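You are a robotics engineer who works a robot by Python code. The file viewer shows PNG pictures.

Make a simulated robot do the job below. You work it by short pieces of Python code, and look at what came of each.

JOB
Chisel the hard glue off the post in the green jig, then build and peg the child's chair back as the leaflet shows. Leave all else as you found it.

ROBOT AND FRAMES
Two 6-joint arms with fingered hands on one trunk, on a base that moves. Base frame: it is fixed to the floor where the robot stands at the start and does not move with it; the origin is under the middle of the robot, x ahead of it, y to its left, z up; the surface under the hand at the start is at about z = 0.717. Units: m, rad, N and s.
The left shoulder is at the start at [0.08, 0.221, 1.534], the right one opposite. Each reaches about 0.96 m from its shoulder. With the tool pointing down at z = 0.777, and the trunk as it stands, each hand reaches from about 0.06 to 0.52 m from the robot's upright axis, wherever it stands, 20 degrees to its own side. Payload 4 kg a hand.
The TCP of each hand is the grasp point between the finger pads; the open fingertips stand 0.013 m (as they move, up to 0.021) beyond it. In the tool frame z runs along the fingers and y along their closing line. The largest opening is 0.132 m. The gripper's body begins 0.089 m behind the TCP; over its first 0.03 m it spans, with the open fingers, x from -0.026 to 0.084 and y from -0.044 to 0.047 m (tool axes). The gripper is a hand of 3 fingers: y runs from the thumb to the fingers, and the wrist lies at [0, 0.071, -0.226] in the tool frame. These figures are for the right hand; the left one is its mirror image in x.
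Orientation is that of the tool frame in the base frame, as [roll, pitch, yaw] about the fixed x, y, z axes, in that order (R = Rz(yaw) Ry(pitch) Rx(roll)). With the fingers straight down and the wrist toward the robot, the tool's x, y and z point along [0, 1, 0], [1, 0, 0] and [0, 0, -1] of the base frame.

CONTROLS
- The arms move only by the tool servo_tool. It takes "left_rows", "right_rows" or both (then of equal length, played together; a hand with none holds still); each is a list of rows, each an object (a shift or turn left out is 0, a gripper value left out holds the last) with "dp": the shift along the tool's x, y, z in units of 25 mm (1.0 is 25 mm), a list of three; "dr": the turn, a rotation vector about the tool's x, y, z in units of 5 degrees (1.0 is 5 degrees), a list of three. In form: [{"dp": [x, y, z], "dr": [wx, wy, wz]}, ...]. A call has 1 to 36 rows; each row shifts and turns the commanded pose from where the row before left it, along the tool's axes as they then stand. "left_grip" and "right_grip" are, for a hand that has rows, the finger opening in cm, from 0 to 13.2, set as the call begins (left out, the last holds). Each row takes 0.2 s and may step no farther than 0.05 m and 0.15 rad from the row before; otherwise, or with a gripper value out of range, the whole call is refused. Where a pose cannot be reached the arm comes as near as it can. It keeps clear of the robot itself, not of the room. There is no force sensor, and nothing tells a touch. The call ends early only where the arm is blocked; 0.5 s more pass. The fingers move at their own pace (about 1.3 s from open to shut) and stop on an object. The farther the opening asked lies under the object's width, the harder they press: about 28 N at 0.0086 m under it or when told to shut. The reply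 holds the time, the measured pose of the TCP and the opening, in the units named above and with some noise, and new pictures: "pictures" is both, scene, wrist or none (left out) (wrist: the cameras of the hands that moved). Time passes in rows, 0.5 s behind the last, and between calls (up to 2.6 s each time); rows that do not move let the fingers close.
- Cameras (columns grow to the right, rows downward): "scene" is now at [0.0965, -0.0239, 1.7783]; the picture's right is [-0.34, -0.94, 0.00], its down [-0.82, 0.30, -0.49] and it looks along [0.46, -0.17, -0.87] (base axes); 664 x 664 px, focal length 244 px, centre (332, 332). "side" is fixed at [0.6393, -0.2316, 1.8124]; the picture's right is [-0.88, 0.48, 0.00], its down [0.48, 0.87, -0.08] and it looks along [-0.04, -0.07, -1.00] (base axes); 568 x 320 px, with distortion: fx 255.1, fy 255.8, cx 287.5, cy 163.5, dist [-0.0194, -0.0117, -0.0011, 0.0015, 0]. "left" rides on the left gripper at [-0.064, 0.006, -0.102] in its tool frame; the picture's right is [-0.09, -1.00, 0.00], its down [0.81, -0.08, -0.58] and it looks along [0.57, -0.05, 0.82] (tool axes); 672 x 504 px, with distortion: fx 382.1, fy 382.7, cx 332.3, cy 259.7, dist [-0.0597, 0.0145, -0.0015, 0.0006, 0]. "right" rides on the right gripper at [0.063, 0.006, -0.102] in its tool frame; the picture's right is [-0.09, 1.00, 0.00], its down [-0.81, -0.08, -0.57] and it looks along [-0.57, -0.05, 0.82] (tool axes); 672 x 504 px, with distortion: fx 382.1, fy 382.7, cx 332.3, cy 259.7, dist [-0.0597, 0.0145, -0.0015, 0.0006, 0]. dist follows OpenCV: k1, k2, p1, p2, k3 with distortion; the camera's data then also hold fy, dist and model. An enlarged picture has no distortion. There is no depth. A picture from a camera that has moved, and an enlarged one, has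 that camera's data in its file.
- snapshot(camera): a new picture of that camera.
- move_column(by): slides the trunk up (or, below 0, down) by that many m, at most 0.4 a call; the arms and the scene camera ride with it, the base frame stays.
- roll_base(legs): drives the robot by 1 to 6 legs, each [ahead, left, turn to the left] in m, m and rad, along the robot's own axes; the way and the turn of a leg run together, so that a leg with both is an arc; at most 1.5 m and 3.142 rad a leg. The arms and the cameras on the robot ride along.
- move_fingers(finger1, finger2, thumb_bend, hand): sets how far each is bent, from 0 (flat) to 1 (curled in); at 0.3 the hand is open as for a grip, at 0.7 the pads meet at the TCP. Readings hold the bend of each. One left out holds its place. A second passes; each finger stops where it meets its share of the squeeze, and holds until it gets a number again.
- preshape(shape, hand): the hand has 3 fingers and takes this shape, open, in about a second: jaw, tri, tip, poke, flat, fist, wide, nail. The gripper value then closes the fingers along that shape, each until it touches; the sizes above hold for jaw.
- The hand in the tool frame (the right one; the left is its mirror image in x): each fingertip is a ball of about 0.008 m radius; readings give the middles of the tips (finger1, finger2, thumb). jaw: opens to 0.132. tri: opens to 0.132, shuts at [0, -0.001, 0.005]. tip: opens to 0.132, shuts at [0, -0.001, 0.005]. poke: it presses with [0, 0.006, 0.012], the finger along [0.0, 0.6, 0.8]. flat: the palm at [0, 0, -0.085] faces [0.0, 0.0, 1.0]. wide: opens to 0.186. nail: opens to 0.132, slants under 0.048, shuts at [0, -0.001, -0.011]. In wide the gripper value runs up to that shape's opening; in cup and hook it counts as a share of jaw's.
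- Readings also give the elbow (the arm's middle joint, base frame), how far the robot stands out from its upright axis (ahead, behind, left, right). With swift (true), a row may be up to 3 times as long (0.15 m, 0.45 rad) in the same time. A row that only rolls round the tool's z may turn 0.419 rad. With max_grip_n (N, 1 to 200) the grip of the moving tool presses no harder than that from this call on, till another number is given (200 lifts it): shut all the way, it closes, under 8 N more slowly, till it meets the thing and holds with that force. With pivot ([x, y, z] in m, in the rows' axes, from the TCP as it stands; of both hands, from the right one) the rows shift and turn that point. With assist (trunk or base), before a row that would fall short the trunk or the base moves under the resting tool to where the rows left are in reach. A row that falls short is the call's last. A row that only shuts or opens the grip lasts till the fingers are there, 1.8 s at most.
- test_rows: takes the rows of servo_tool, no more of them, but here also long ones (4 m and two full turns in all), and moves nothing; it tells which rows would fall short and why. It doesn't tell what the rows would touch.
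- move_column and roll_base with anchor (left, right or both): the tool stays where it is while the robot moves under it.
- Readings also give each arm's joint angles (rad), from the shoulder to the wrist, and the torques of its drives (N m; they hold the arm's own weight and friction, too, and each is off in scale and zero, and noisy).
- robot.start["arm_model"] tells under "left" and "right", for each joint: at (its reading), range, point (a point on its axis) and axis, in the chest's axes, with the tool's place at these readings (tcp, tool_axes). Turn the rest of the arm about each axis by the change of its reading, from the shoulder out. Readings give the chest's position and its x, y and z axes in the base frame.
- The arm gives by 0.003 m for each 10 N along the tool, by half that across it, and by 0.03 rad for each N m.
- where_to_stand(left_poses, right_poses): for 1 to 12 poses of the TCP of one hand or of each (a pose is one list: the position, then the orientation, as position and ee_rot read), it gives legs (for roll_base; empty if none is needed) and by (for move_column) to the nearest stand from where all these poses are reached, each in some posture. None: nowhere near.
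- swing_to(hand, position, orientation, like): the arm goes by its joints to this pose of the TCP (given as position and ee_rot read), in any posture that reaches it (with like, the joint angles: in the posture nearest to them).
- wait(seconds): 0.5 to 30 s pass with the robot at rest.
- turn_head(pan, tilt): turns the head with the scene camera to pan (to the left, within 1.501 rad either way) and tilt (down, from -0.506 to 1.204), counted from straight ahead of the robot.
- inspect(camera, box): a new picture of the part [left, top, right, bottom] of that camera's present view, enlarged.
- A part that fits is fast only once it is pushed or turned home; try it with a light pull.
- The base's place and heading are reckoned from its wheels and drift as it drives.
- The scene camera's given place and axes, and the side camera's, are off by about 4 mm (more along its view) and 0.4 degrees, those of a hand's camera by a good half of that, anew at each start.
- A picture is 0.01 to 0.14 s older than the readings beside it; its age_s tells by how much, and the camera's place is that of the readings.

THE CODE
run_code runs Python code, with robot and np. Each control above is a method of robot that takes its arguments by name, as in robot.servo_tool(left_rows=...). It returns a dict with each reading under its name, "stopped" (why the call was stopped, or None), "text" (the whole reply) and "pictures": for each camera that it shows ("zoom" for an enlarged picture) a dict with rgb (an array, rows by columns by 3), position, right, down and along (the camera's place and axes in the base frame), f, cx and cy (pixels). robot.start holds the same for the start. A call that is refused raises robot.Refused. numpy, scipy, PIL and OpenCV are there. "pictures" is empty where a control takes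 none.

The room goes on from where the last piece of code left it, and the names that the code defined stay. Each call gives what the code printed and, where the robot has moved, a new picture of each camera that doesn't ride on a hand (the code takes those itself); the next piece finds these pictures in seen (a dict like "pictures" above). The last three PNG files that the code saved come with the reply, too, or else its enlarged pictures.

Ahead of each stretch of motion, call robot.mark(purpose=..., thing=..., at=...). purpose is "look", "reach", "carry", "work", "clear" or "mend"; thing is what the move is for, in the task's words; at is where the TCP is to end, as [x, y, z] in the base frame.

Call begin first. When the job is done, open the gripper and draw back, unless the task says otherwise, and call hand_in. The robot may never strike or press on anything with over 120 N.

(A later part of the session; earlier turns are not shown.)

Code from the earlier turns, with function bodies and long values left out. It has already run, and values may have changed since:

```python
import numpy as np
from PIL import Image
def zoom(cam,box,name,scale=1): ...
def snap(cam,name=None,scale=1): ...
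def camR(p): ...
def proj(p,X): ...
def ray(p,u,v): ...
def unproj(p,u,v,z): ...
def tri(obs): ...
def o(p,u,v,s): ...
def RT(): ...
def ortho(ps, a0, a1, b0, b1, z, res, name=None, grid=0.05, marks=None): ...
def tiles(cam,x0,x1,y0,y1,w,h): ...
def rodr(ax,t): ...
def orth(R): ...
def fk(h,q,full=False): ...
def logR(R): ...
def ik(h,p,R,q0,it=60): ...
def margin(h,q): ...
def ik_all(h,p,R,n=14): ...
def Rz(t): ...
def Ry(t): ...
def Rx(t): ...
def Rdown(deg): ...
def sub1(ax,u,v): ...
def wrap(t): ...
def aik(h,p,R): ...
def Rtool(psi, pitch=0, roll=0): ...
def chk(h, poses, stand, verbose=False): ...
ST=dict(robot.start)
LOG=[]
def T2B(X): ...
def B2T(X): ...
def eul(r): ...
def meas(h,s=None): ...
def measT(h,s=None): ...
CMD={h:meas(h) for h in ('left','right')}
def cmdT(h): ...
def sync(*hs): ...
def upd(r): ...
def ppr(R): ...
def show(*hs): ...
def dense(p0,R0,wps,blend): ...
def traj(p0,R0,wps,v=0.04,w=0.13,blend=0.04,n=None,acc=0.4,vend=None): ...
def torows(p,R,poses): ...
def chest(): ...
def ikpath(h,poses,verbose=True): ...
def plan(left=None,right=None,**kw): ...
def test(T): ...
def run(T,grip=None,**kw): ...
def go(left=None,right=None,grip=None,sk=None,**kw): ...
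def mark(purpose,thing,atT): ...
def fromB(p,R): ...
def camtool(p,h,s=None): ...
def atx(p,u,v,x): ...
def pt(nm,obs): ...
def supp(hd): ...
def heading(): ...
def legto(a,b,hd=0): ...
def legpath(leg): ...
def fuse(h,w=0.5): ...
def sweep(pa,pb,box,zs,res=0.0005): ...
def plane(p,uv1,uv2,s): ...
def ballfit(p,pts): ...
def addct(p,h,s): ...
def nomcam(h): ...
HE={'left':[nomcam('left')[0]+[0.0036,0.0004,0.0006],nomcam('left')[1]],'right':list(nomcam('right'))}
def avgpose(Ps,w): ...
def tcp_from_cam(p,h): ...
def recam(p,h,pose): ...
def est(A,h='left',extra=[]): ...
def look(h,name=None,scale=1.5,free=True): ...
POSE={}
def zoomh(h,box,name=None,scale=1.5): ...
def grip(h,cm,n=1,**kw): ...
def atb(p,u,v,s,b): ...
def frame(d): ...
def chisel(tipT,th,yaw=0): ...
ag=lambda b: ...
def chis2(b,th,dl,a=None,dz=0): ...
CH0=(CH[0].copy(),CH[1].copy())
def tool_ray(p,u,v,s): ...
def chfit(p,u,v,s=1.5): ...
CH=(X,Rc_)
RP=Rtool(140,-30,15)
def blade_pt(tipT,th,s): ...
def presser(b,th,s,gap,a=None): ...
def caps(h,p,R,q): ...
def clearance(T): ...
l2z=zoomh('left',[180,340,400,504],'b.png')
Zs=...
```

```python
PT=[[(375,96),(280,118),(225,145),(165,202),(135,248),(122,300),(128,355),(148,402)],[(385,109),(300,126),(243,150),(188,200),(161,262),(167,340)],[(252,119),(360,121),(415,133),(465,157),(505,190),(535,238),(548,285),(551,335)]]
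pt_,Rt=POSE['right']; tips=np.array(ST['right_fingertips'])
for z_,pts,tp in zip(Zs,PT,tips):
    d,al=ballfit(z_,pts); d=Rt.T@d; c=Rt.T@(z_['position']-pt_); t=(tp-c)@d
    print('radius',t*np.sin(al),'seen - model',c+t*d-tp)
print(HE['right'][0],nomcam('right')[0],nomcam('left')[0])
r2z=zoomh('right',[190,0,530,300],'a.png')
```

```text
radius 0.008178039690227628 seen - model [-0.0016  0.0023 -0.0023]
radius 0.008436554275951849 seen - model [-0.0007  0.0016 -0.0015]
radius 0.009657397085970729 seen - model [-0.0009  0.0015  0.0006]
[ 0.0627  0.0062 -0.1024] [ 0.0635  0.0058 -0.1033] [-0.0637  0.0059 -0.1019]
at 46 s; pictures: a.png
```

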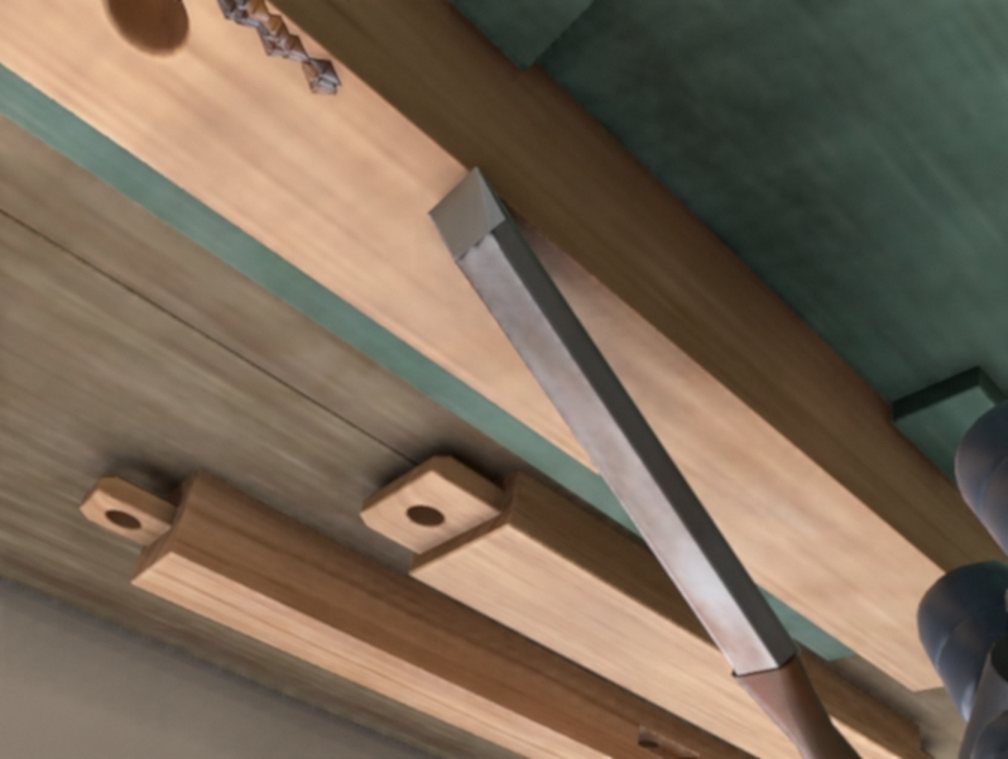

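```python
HE['right'][0]=HE['right'][0]+[0.001,-0.0018,0.0009]
CMD['right']=avgpose([CMD['right'],meas('right'),tcp_from_cam(snap('right'),'right')],[0.6,1,1]); POSE['right']=CMD['right']
r2z=recam(r2z,'right',POSE['right'])
e1=pt('edge near',[o(r2z,476,168,1.5),o(l2z,555,433,1.5)])
e2=pt('edge far',[o(r2z,429,213,1.5),o(l2z,629,445,1.5)])
s1=pt('sh near',[o(r2z,779,668,1.5),o(l2z,590,194,1.5)])
s2=pt('sh far',[o(r2z,735,673,1.5),o(l2z,664,204,1.5)])
pt('glue start',[o(r2z,324,76,1.5),o(l2z,566,549,1.5)])
pt('hole',[o(r2z,147,15,1.5),o(l2z,607,657,1.5)])
X,Rc_,rv=chfit(l2z,592,439); print(rv,B2T(l2z['tcp'][0]+l2z['tcp'][1]@X))
d=(s1+s2)/2-(e1+e2)/2; print(np.degrees(np.arctan2(d[2],d[1])),d)
```

```text
edge near [0.6376 0.1676 0.749 ] [array([-1.1,  0.6]), array([-0.7, -0.9])]
edge far [0.6493 0.1677 0.7484] [array([-1.7,  0.9]), array([-1.1, -1.5])]
sh near [0.6405 0.2473 0.7947] [array([ 0.1, -0. ]), array([0.1, 0.1])]
sh far [0.6492 0.2472 0.7937] [array([ 0., -0.]), array([0., 0.])]
glue start [0.6421 0.1444 0.7485] [array([-1.7,  1. ]), array([-0.9, -1.4])]
hole [0.6518 0.123  0.7483] [array([-1.1,  0.7]), array([-0.5, -1. ])]
[-0.0698  4.2109  0.3621] [0.6437 0.1658 0.7471]
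29.761257248920007 [0.0014 0.0796 0.0455]
at 46 s; pictures: none, as the robot has not moved
```

```python
TB=np.array([0,-0.029,0.004]); nB=np.array([0,-np.sin(np.radians(26.6)),np.cos(np.radians(26.6))]); topB=np.array([0.644,0.2015,0.7706])
pr_=lambda gap:(topB+nB*(0.009+gap)-RP@TB,RP)
mark('work','chisel blade',pr_(-0.004)[0])
T=plan(right=[pr_(0.018),pr_(-0.004)],v=0.009,blend=0.01); ikpath('right',T['right'])
run(T,grip={'right':4.0}); show(); print(ST['right_fingertips'],ST['left_fingertips'])
r3=look('right','a.png',free=False); l3=look('left',free=False); l3z=zoomh('left',[180,340,400,504],'b.png')
```

```text
right 9 rows; margins [1.13 1.25 1.01 1.98 1.12 1.38] elbow min 1.45 jump 0.03 end [-0.74  0.11  1.45 -0.88 -0.87 -1.44]
left T [0.6439 0.3433 0.8464] [-178.75  -16.33   -7.31] w 0.0271 dev mm [ 0.2 -1.3  0.4] deg [-0.08 -0.08 -0.08] q [-0.14  0.15  1.76 -0.5  -1.51 -2.78]
right T [0.6232 0.219  0.774 ] [139.71 -30.08  14.99] w 0.0405 dev mm [ 0.3 -0.3  2.1] deg [ 0.07 -0.04 -0.28] q [-0.74  0.1   1.47 -0.87 -0.88 -1.44]
 t 48.1 chestT [0.0777 0.3017 1.3568] hd -19.99
[[0.0125, 0.0279, 0.005], [-0.0118, 0.0281, 0.0046], [-0.0005, -0.0292, 0.0033]] [[-0.0124, 0.0178, 0.0044], [0.0115, 0.0183, 0.0036], [0.0008, -0.0222, 0.0032]]
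  right avg dev mm [ 0.4 -0.5  1.9] deg [ 0.07 -0.03 -0.23] tq [-0.12 10.27  7.06 -0.26  0.39  0.06]
  left avg dev mm [ 0.5 -1.2  0.2] deg [-0.08 -0.09 -0.08] tq [-0.16  9.05 10.15 -0.55  0.15  0.03]
at 48 s; pictures: scene, side, a.png, b.png
```

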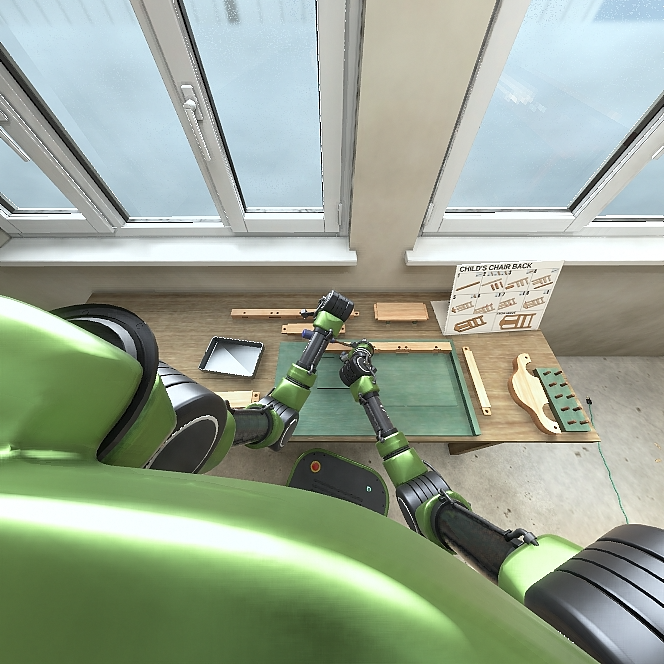

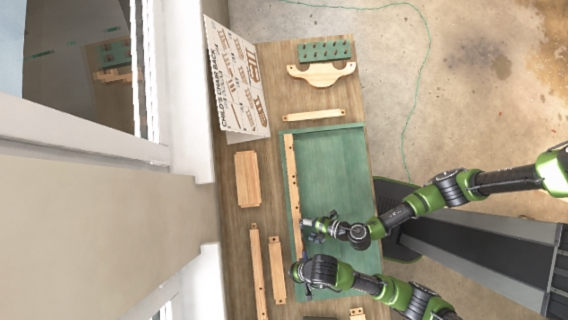

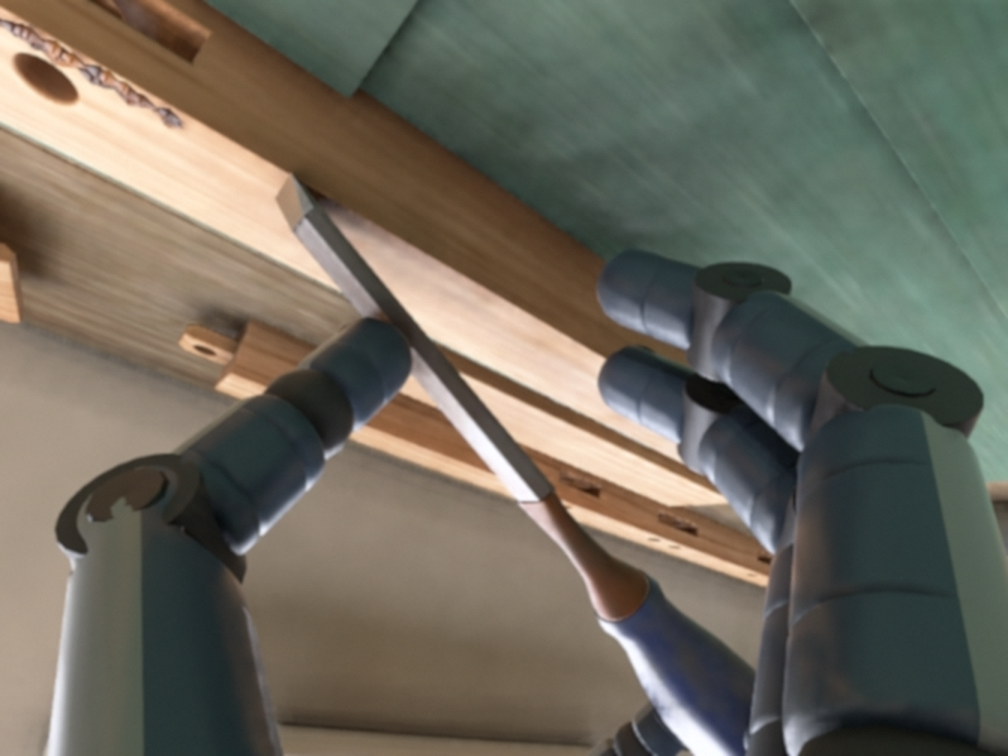

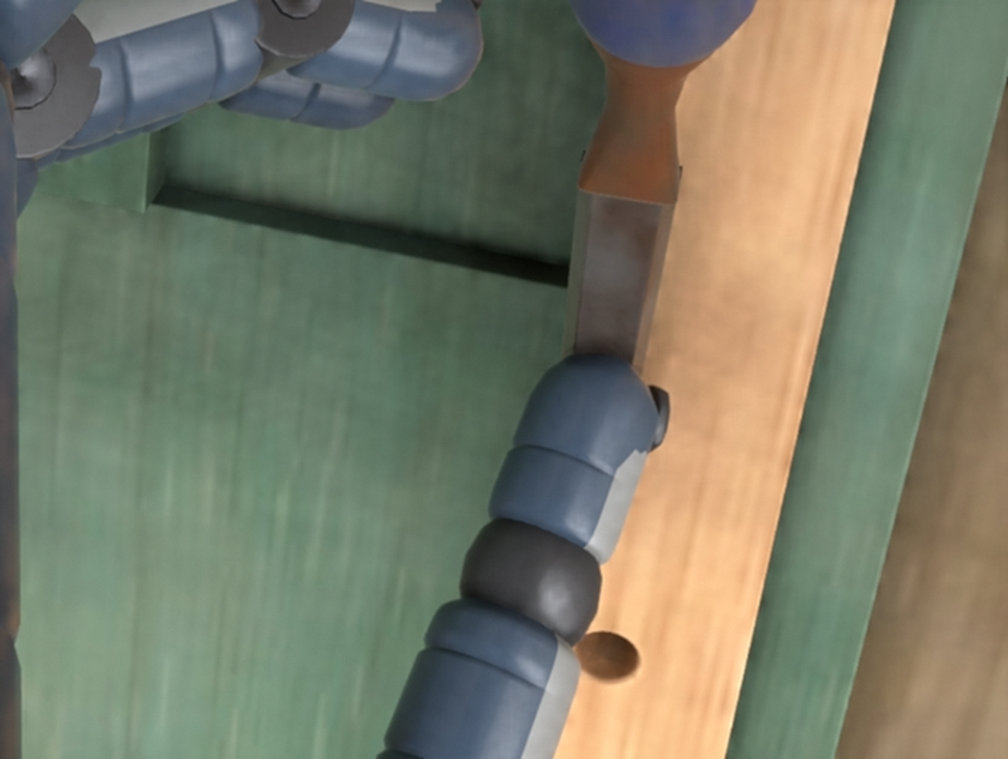

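```python
def stroke(db,press=0.0,v=0.008,da=0):
    pl_,Rl=cmdT('left'); pr2,Rr=cmdT('right'); d=np.array([0.005*db+da,db,0]); d0=d*min(1,0.012/abs(db))
    N=int(abs(db)/v)+2
    TL=traj(*CMD['left'],[(T2B(pl_+d),RT()@Rl)],v=v,n=N)
    TR=[]
    for p,R in TL:
        s=B2T(p)-pl_; f=min(1,abs(s[1])/0.012); TR.append((T2B(pr2+s-nB*press*f),RT()@Rr))
    T={'left':TL,'right':TR}; ikpath('left',TL); ikpath('right',TR); print(clearance(T).min())
    return run(T)
mark('work','glue on the post',cmdT('left')[0]+[0,-0.095,0])
stroke(-0.095,0.002); show()
r4=look('right','a.png',free=False); l4=look('left',free=False); l4z=zoomh('left',[180,300,420,504],'b.png')
zoom('side',[262,170,342,240],'c.png',2);
```

```text
left 14 rows; margins [1.55 1.31 0.81 2.31 0.46 0.23] elbow min 1.57 jump 0.02 end [-0.32  0.29  1.57 -0.56 -1.55 -2.61]
   right 14 rows; margins [1.14 1.19 1.04 1.99 1.15 1.34] elbow min 1.45 jump 0.02 end [-0.51  0.04  1.53 -0.72 -0.71 -1.66]
0.053
left T [0.6429 0.2521 0.846 ] [-178.58  -16.5    -7.2 ] w 0.0271 dev mm [-0.3  2.5  0. ] deg [ 0.09 -0.19  0.06] q [-0.32  0.28  1.59 -0.56 -1.55 -2.61]
right T [0.6234 0.1244 0.7732] [140.52 -30.08  15.22] w 0.0398 dev mm [ 1.  -0.9  3.1] deg [-0.06 -0.2   0.41] q [-0.51  0.03  1.55 -0.71 -0.71 -1.68]
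 t 51.3 chestT [0.0784 0.3013 1.357 ] hd -19.99
  right avg dev mm [ 1.6 -0.9  2.4] deg [-0.06 -0.19  0.38] tq [ 0.68  8.31  6.92 -0.05  0.44  0.05]
  left avg dev mm [-0.6  1.4  0.4] deg [ 0.07 -0.12  0.02] tq [-1.55 11.68 10.03 -0.33  0.14  0.01]
at 51 s; pictures: scene, side, a.png, b.png, c.png
```

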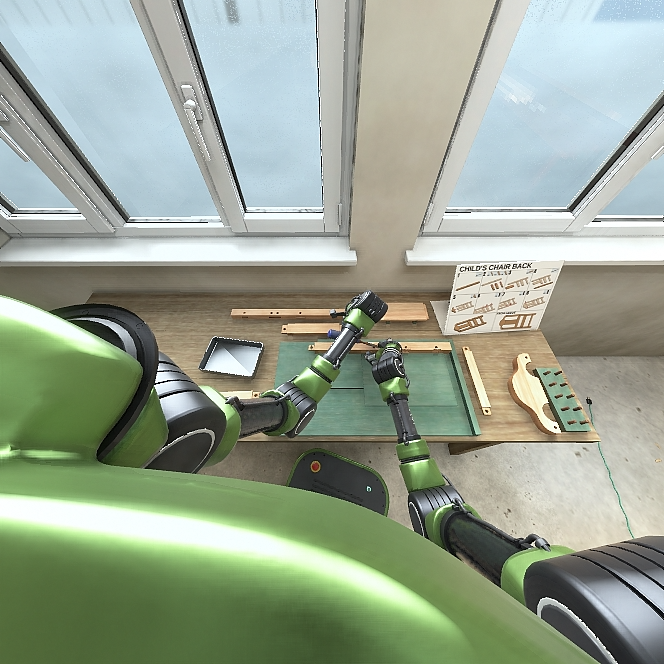

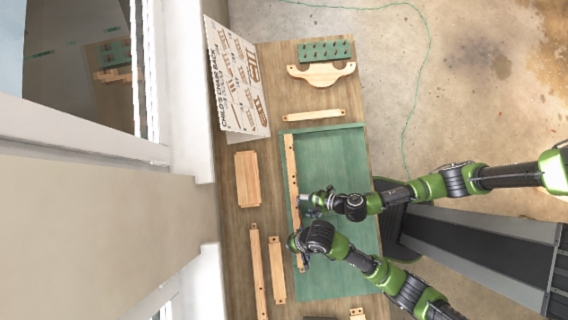

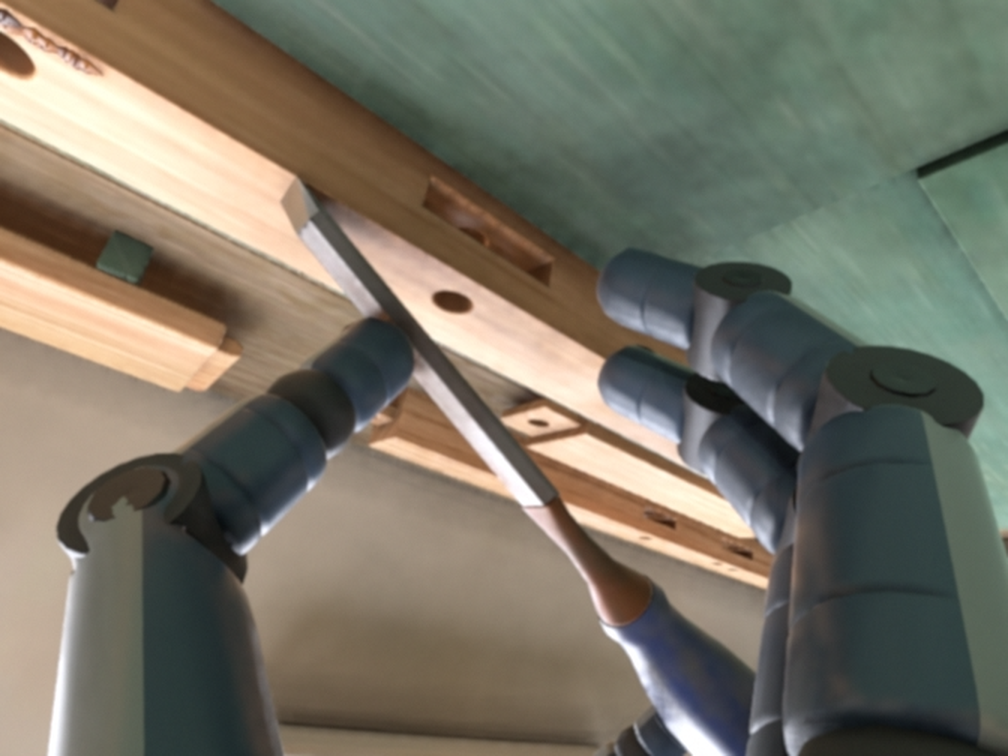

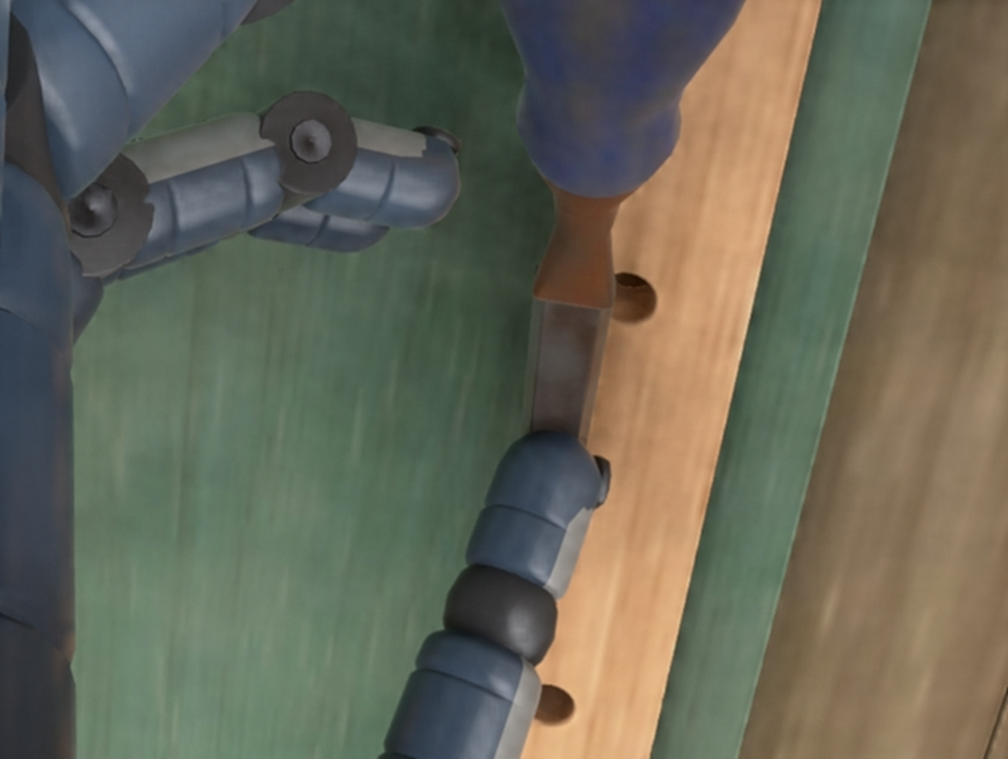

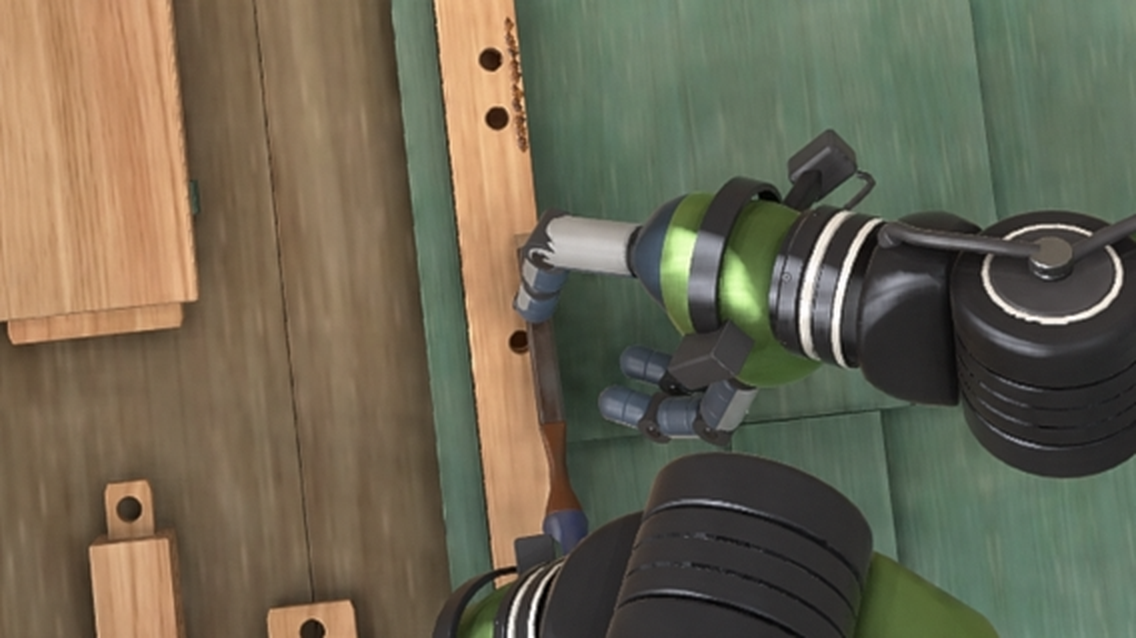

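```python
mark('work','glue on the post',cmdT('left')[0]+[0,-0.232,0])
stroke(-0.232,0.0); show()
r5=look('right','a.png',free=False); l5=look('left',free=False); l5z=zoomh('left',[180,300,420,504],'b.png')
zoom('side',[262,120,362,220],'c.png',2);
```

```text
left 31 rows; margins [1.27 1.27 0.5  2.23 0.45 0.4 ] elbow min 0.54 jump 0.07 end [-0.6   0.9   0.54 -0.64 -1.36 -2.13]
   right 31 rows; margins [1.36 1.17 1.02 2.15 1.3  0.36] elbow min 1.43 jump 0.04 end [ 0.06  0.12  1.43  0.1  -0.5  -2.64]
0.062
left T [0.6423 0.0157 0.8464] [-178.75  -16.33   -7.37] w 0.0253 dev mm [ 0.2 -2.   0.4] deg [-0.09 -0.03 -0.07] q [-0.6   0.87  0.59 -0.64 -1.38 -2.15]
right T [ 0.6224 -0.1102  0.7691] [140.29 -30.08  14.93] w 0.0397 dev mm [ 1.1 -3.4 -1. ] deg [ 0.1  -0.01  0.32] q [ 0.06  0.12  1.44  0.12 -0.5  -2.66]
 t 58.7 chestT [0.0797 0.3006 1.357 ] hd -19.99
  right avg dev mm [ 1.5 -3.  -0.9] deg [ 0.1  -0.03  0.3 ] tq [ 0.28 12.04  8.37  0.11  0.97  0.15]
  left avg dev mm [-0.2 -1.8  0.4] deg [-0.07 -0.05 -0.06] tq [ 0.62 17.66  9.91 -0.53 -0.12 -0.11]
at 59 s; pictures: scene, side, a.png, b.png, c.png
```

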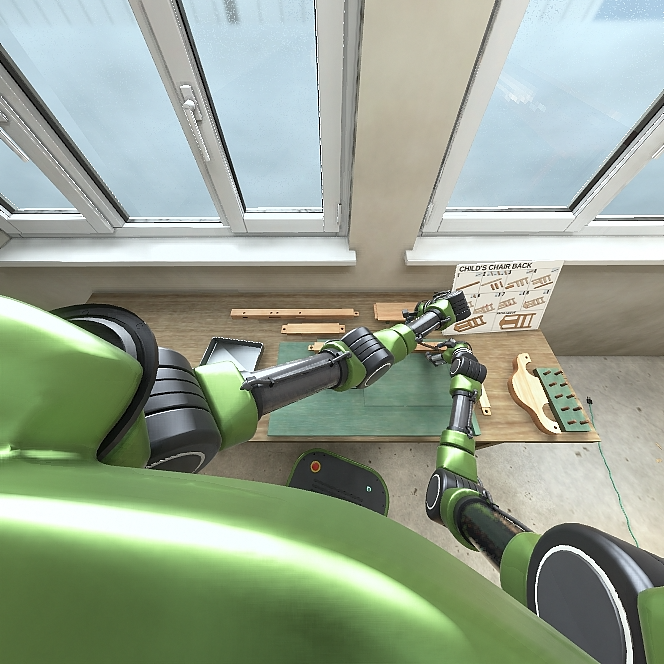

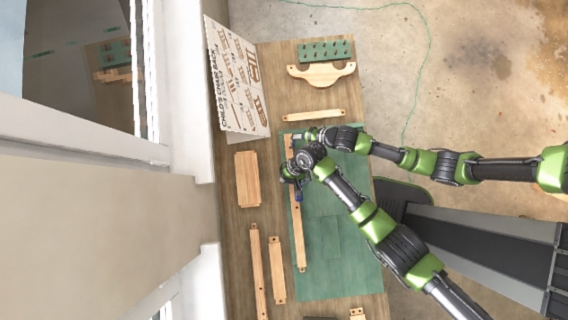

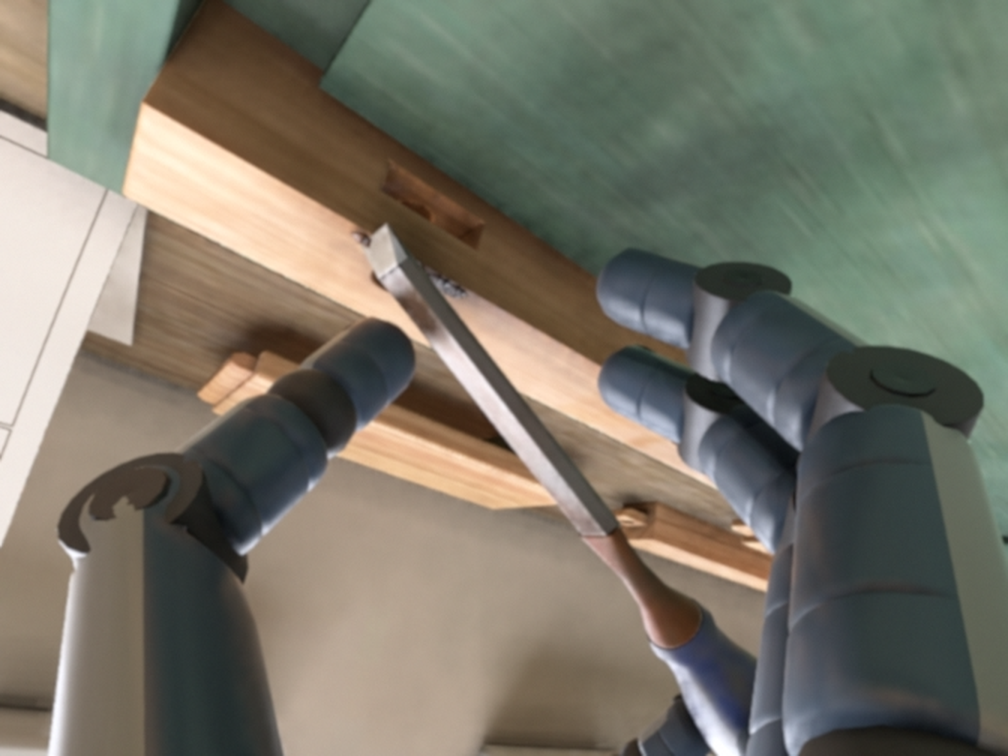

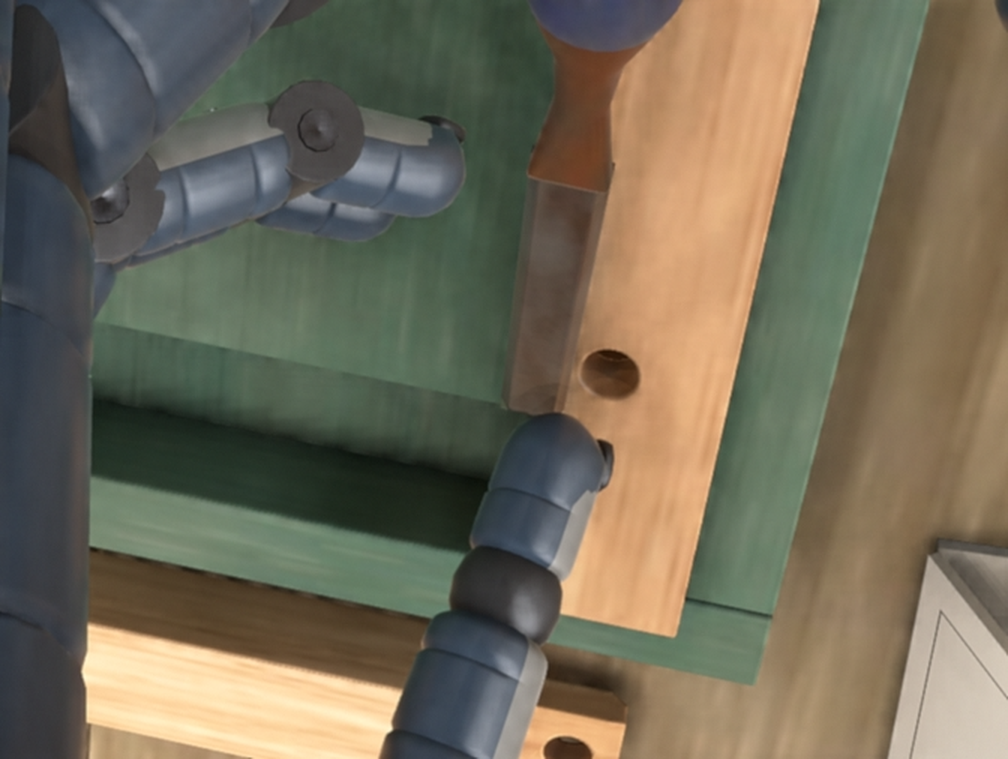

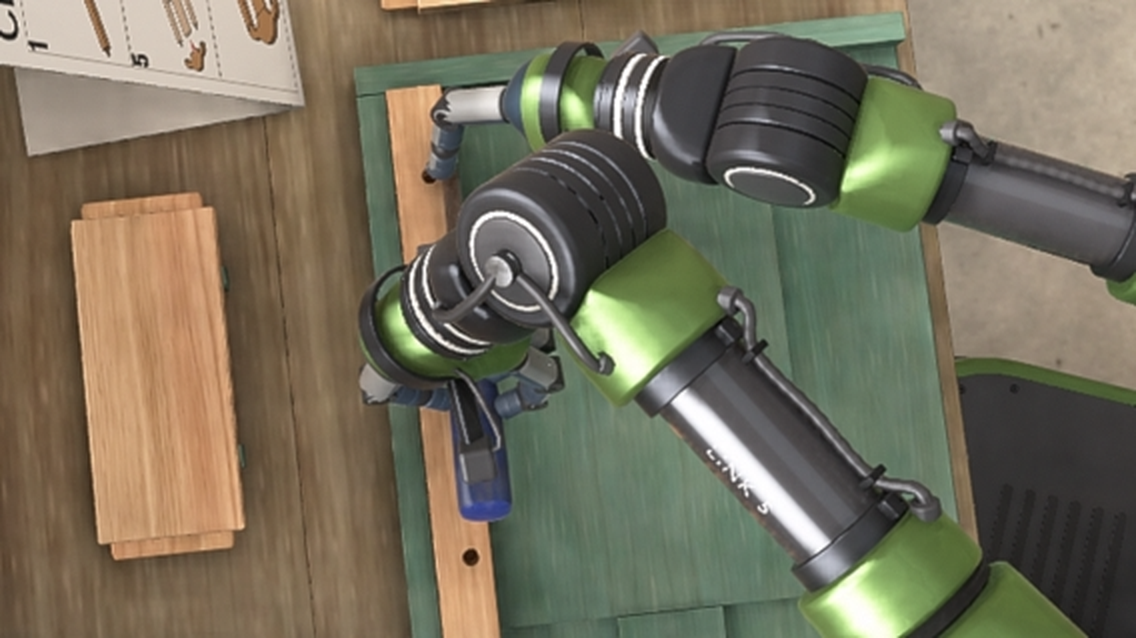

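```python
Image.fromarray(l5['rgb']).resize((1008,756),Image.LANCZOS).save('a.png')
print(ST['left_fingertips'])
r5z=zoomh('right',[200,110,480,400],'b.png')
zoom('side',[278,170,318,215],'c.png',2);
```

```text
[[-0.0118, 0.0177, 0.0055], [0.0131, 0.0152, 0.0037], [-0.0005, -0.0194, 0.0016]]
at 59 s; pictures: a.png, b.png, c.png
```

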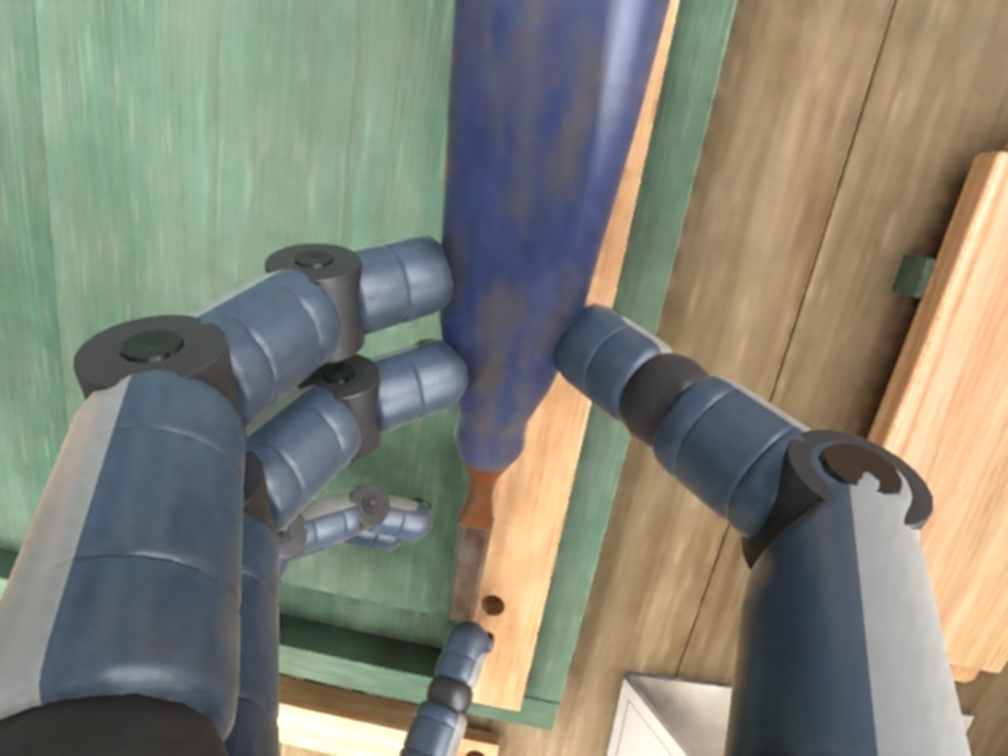

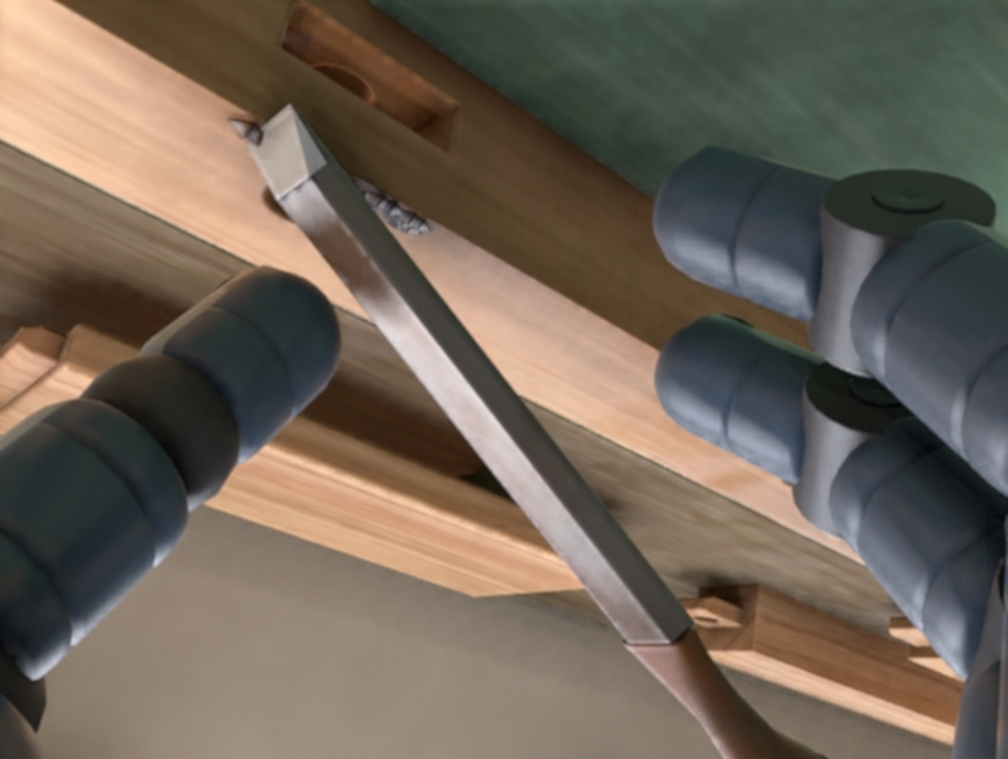

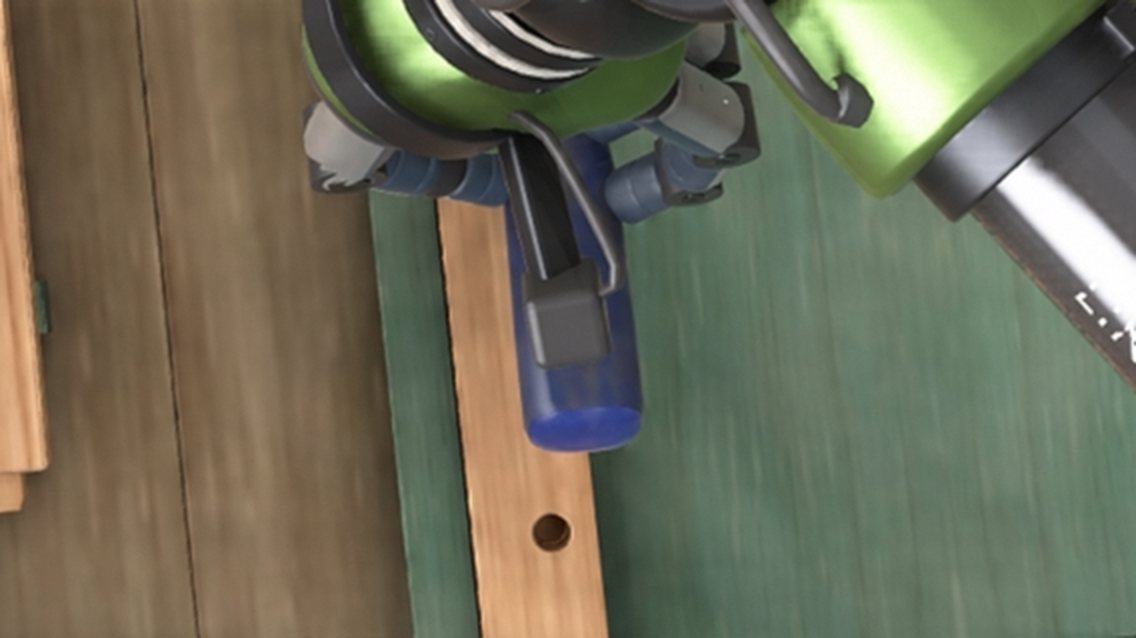

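```python
l5y=zoomh('left',[270,320,380,430],'a.png')
r5y=zoomh('right',[215,130,335,220],'b.png')
r5x=zoomh('right',[350,320,510,470],'c.png')
```

```text
at 59 s; pictures: a.png, b.png, c.png
```

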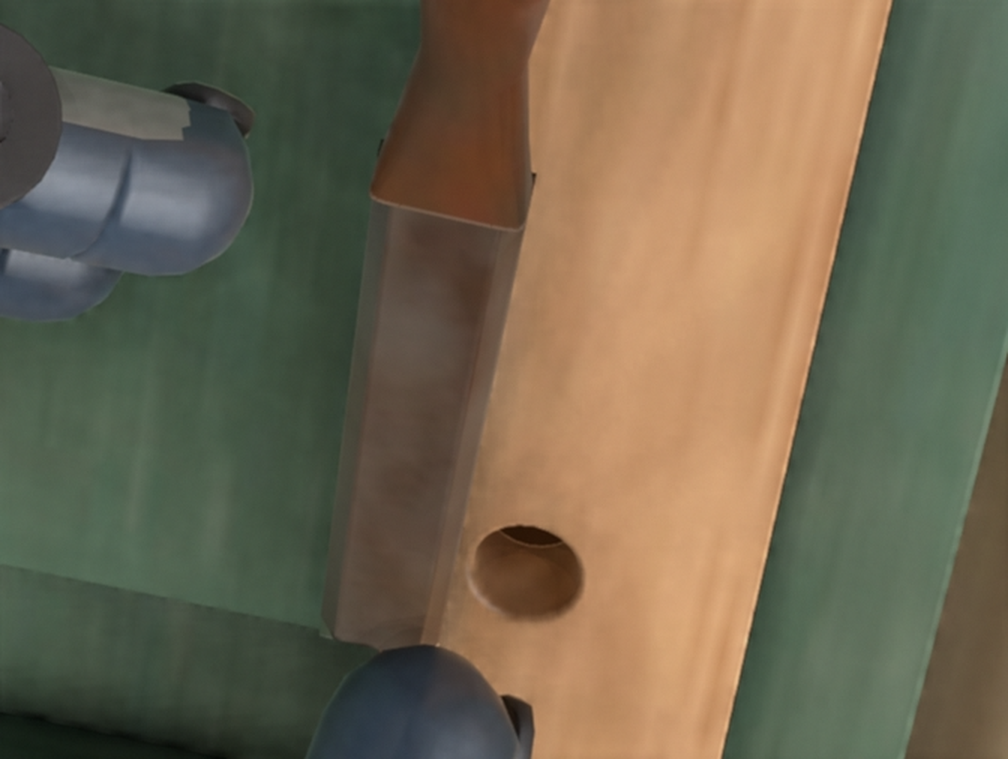

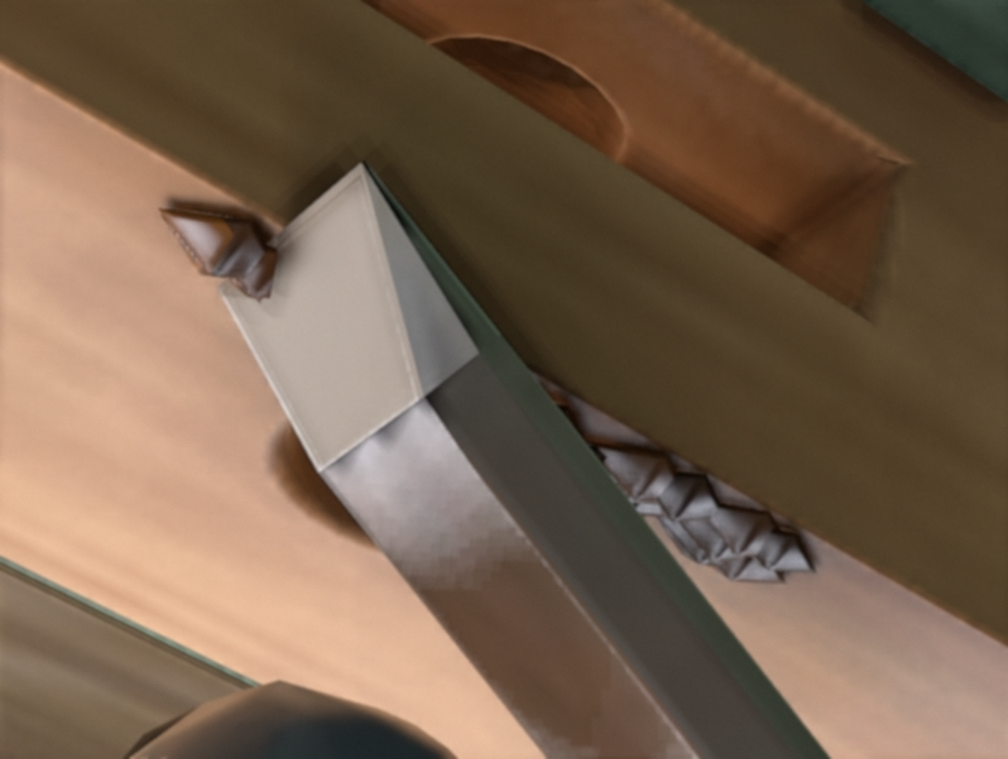

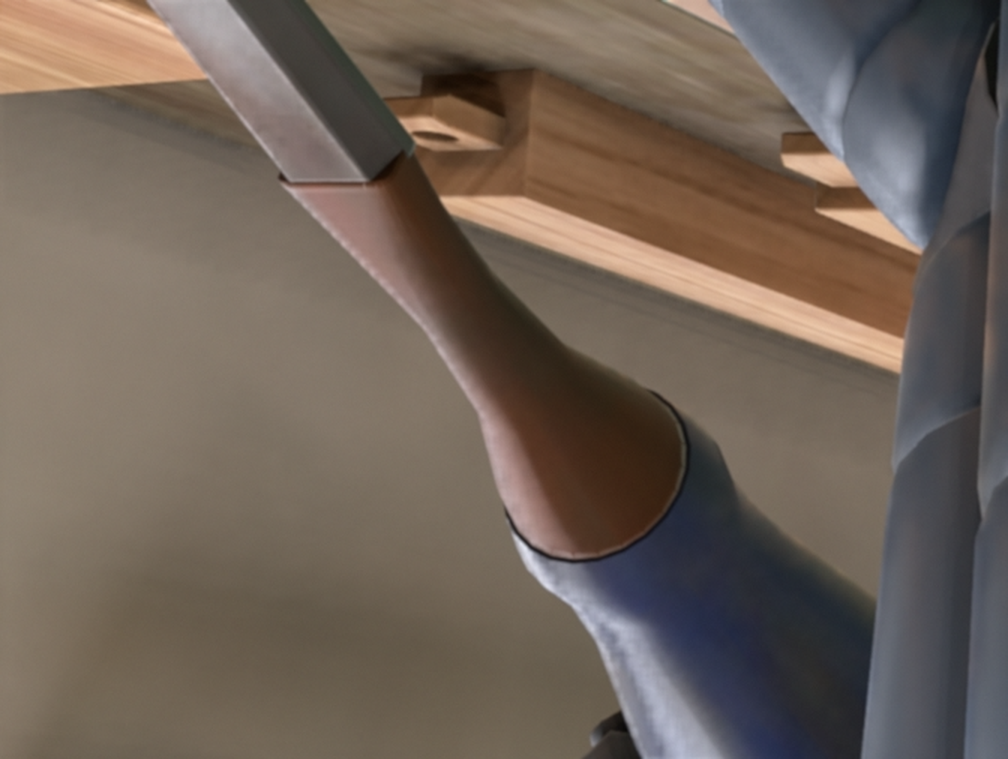

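```python
e1=pt('edge near',[o(r5y,362,163,1.5),o(l5y,320,634,1.5)])
e2=pt('edge far',[o(r5y,219,286,1.5),o(l5y,441,652,1.5)])
s1=pt('sh near',[o(r5x,368,181,1.5),o(l5y,388,205,1.5)])
s2=pt('sh far',[o(r5x,286,181,1.5),o(l5y,503,229,1.5)])
print('hole',B2T(unproj(*o(l5y,527,572,1.5),0.7483)),B2T(unproj(*o(l5y,468,565,1.5),0.7483)),B2T(unproj(*o(l5y,586,578,1.5),0.7483)))
print('far edge of post',B2T(unproj(*o(l5y,890,2,1.5),0.7483)),B2T(unproj(*o(l5y,724,755,1.5),0.7483)))
print('glue',[B2T(unproj(*o(r5y,u,v,1.5),0.7483)) for u,v in ((162,209),(262,298),(810,570),(780,582),(732,578))])
print('front edge',[B2T(unproj(*o(r5y,u,v,1.5),0.7483)) for u,v in ((2,58),(1005,645))])
tipm=(e1+e2)/2; d=(s1+s2)/2-tipm; ang=np.degrees(np.arctan2(d[2],d[1])); print(ang,d,np.linalg.norm(d))
pT,RTt=B2T(POSE['left'][0]),RT().T@POSE['left'][1]
dd=Rx(np.radians(-3.1))@d/np.linalg.norm(d)
print('tip in tool',RTt.T@(tipm-pT),'dir',RTt.T@-dd)
for tp in ST['left_fingertips']:
    X=pT+RTt@np.array(tp)-tipm; Fm=frame(-dd); print(Fm.T@X)
print('at the pick',[CH0[1].T@(np.array(tp)-CH0[0]) for tp in LOG[9]['left_fingertips']],LOG[9]['t'])
```

```text
edge near [ 0.6312 -0.1403  0.7484] [array([-4.9,  1.7]), array([-0.8, -1.9])]
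edge far [ 0.6437 -0.1404  0.7479] [array([-1.4,  0.5]), array([-0.2, -0.6])]
sh near [ 0.6354 -0.0609  0.7942] [array([-0.,  0.]), array([-0., -0.])]
sh far [ 0.6442 -0.0612  0.7942] [array([-0.1,  0. ]), array([-0.1, -0.1])]
hole [ 0.6509 -0.1285  0.7483] [ 0.645  -0.129   0.7483] [ 0.6568 -0.1279  0.7483]
far edge of post [ 0.6742 -0.0599  0.7483] [ 0.6737 -0.146   0.7483]
glue [array([ 0.6402, -0.1443,  0.7483]), array([ 0.6422, -0.1389,  0.7483]), array([ 0.64  , -0.113 ,  0.7483]), array([ 0.642 , -0.1133,  0.7483]), array([ 0.6436, -0.1148,  0.7483])]
front edge [array([ 0.6367, -0.1523,  0.7483]), array([ 0.6377, -0.1038,  0.7483])]
30.156237240427263 [0.0023 0.0793 0.0461] 0.09169861632338919
tip in tool [0.1774 0.0014 0.051 ] dir [0.9815 0.0208 0.1903]
[-0.1941 -0.0189  0.0116]
[-0.17   -0.0149  0.0176]
[-0.1845  0.0189  0.0119]
at the pick [array([-0.2142, -0.0206,  0.0048]), array([-0.1916, -0.0185,  0.0123]), array([-0.2034,  0.0217,  0.0051])] 29.8
at 59 s; pictures: none, as the robot has not moved
```

```python
def setCH(tipm,shm,pose):
    global CH
    pT,RTt=B2T(pose[0]),RT().T@pose[1]; d=shm-tipm; dd=Rx(np.radians(-1.7))@d/np.linalg.norm(d)
    CH=(RTt.T@(tipm-pT),RTt.T@frame(-dd))
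setCH(tipm,(s1+s2)/2,POSE['left'])
flat=chisel([0.656,-0.095,0.7483+0.0125],0); print(flat[0],ppr(flat[1]))
pr2,Rr=cmdT('right')
WL=[chisel([0.642,-0.125,0.757],26),chisel([0.655,-0.097,0.768],4),flat]
WR=[(pr2+[0,0.004,0.02],Rr),(pr2+[0,0.035,0.04],Rr)]
T=plan(left=WL,right=WR,v=0.025,w=0.09,blend=0.02,vend=0.2); test(T); print(clearance(T))
mark('mend','chisel',flat[0])
run(T); show()
r6=look('right','a.png'); l6=look('left','b.png',free=False)
zoom('side',[262,120,362,220],'c.png',2); print(ST['left_fingertips'])
```

```text
[0.6559 0.0892 0.7728] [-177.1397   12.0712   -8.7571]
   left 9 rows; margins [1.28 1.35 0.67 2.25 0.58 0.75] elbow min 0.70 jump 0.18 end [-0.37  0.39  1.22 -0.27 -1.09 -2.25]
   right 9 rows; margins [1.81 1.22 0.96 2.77 1.38 0.37] elbow min 1.45 jump 0.03 end [-0.02  0.07  1.6  -0.04 -0.62 -2.49]
  test: every row is in reach
left fingertips at the last pose, as now bent (base frame): [[0.626, -0.156, 0.768], [0.621, -0.179, 0.774], [0.657, -0.18, 0.768]]
right fingertips at the last pose, as now bent (base frame): [[0.53, -0.288, 0.795], [0.548, -0.279, 0.807], [0.557, -0.336, 0.814]]
[0.069 0.078 0.081 0.085 0.09  0.096 0.099 0.1   0.101]
left T [0.6578 0.0906 0.7758] [-177.26   12.15   -8.51] w 0.0253 dev mm [1.9 1.4 3. ] deg [-0.06 -0.24 -0.07] q [-0.37  0.39  1.24 -0.26 -1.1  -2.25]
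right T [ 0.6229 -0.0738  0.8102] [140.34 -30.08  15.05] w 0.0397 dev mm [ 1.6 -2.   0.1] deg [ 0.04 -0.08  0.32] q [-0.02  0.07  1.61 -0.02 -0.63 -2.5 ]
 t 61.1 chestT [0.079  0.3009 1.3573] hd -19.99
  right avg dev mm [ 1.8 -1.7  0.1] deg [ 0.04 -0.06  0.31] tq [ 0.55 11.61  8.71  0.17  1.01  0.09]
  left avg dev mm [1.3 0.5 3.7] deg [-0.05 -0.17 -0.17] tq [ 0.6  11.17  8.4  -0.31  0.09 -0.08]
[[-0.0121, 0.0181, 0.0043], [0.0122, 0.0145, 0.0037], [-0.0006, -0.0198, 0.0019]]
at 61 s; pictures: scene, side, a.png, b.png, c.png
```

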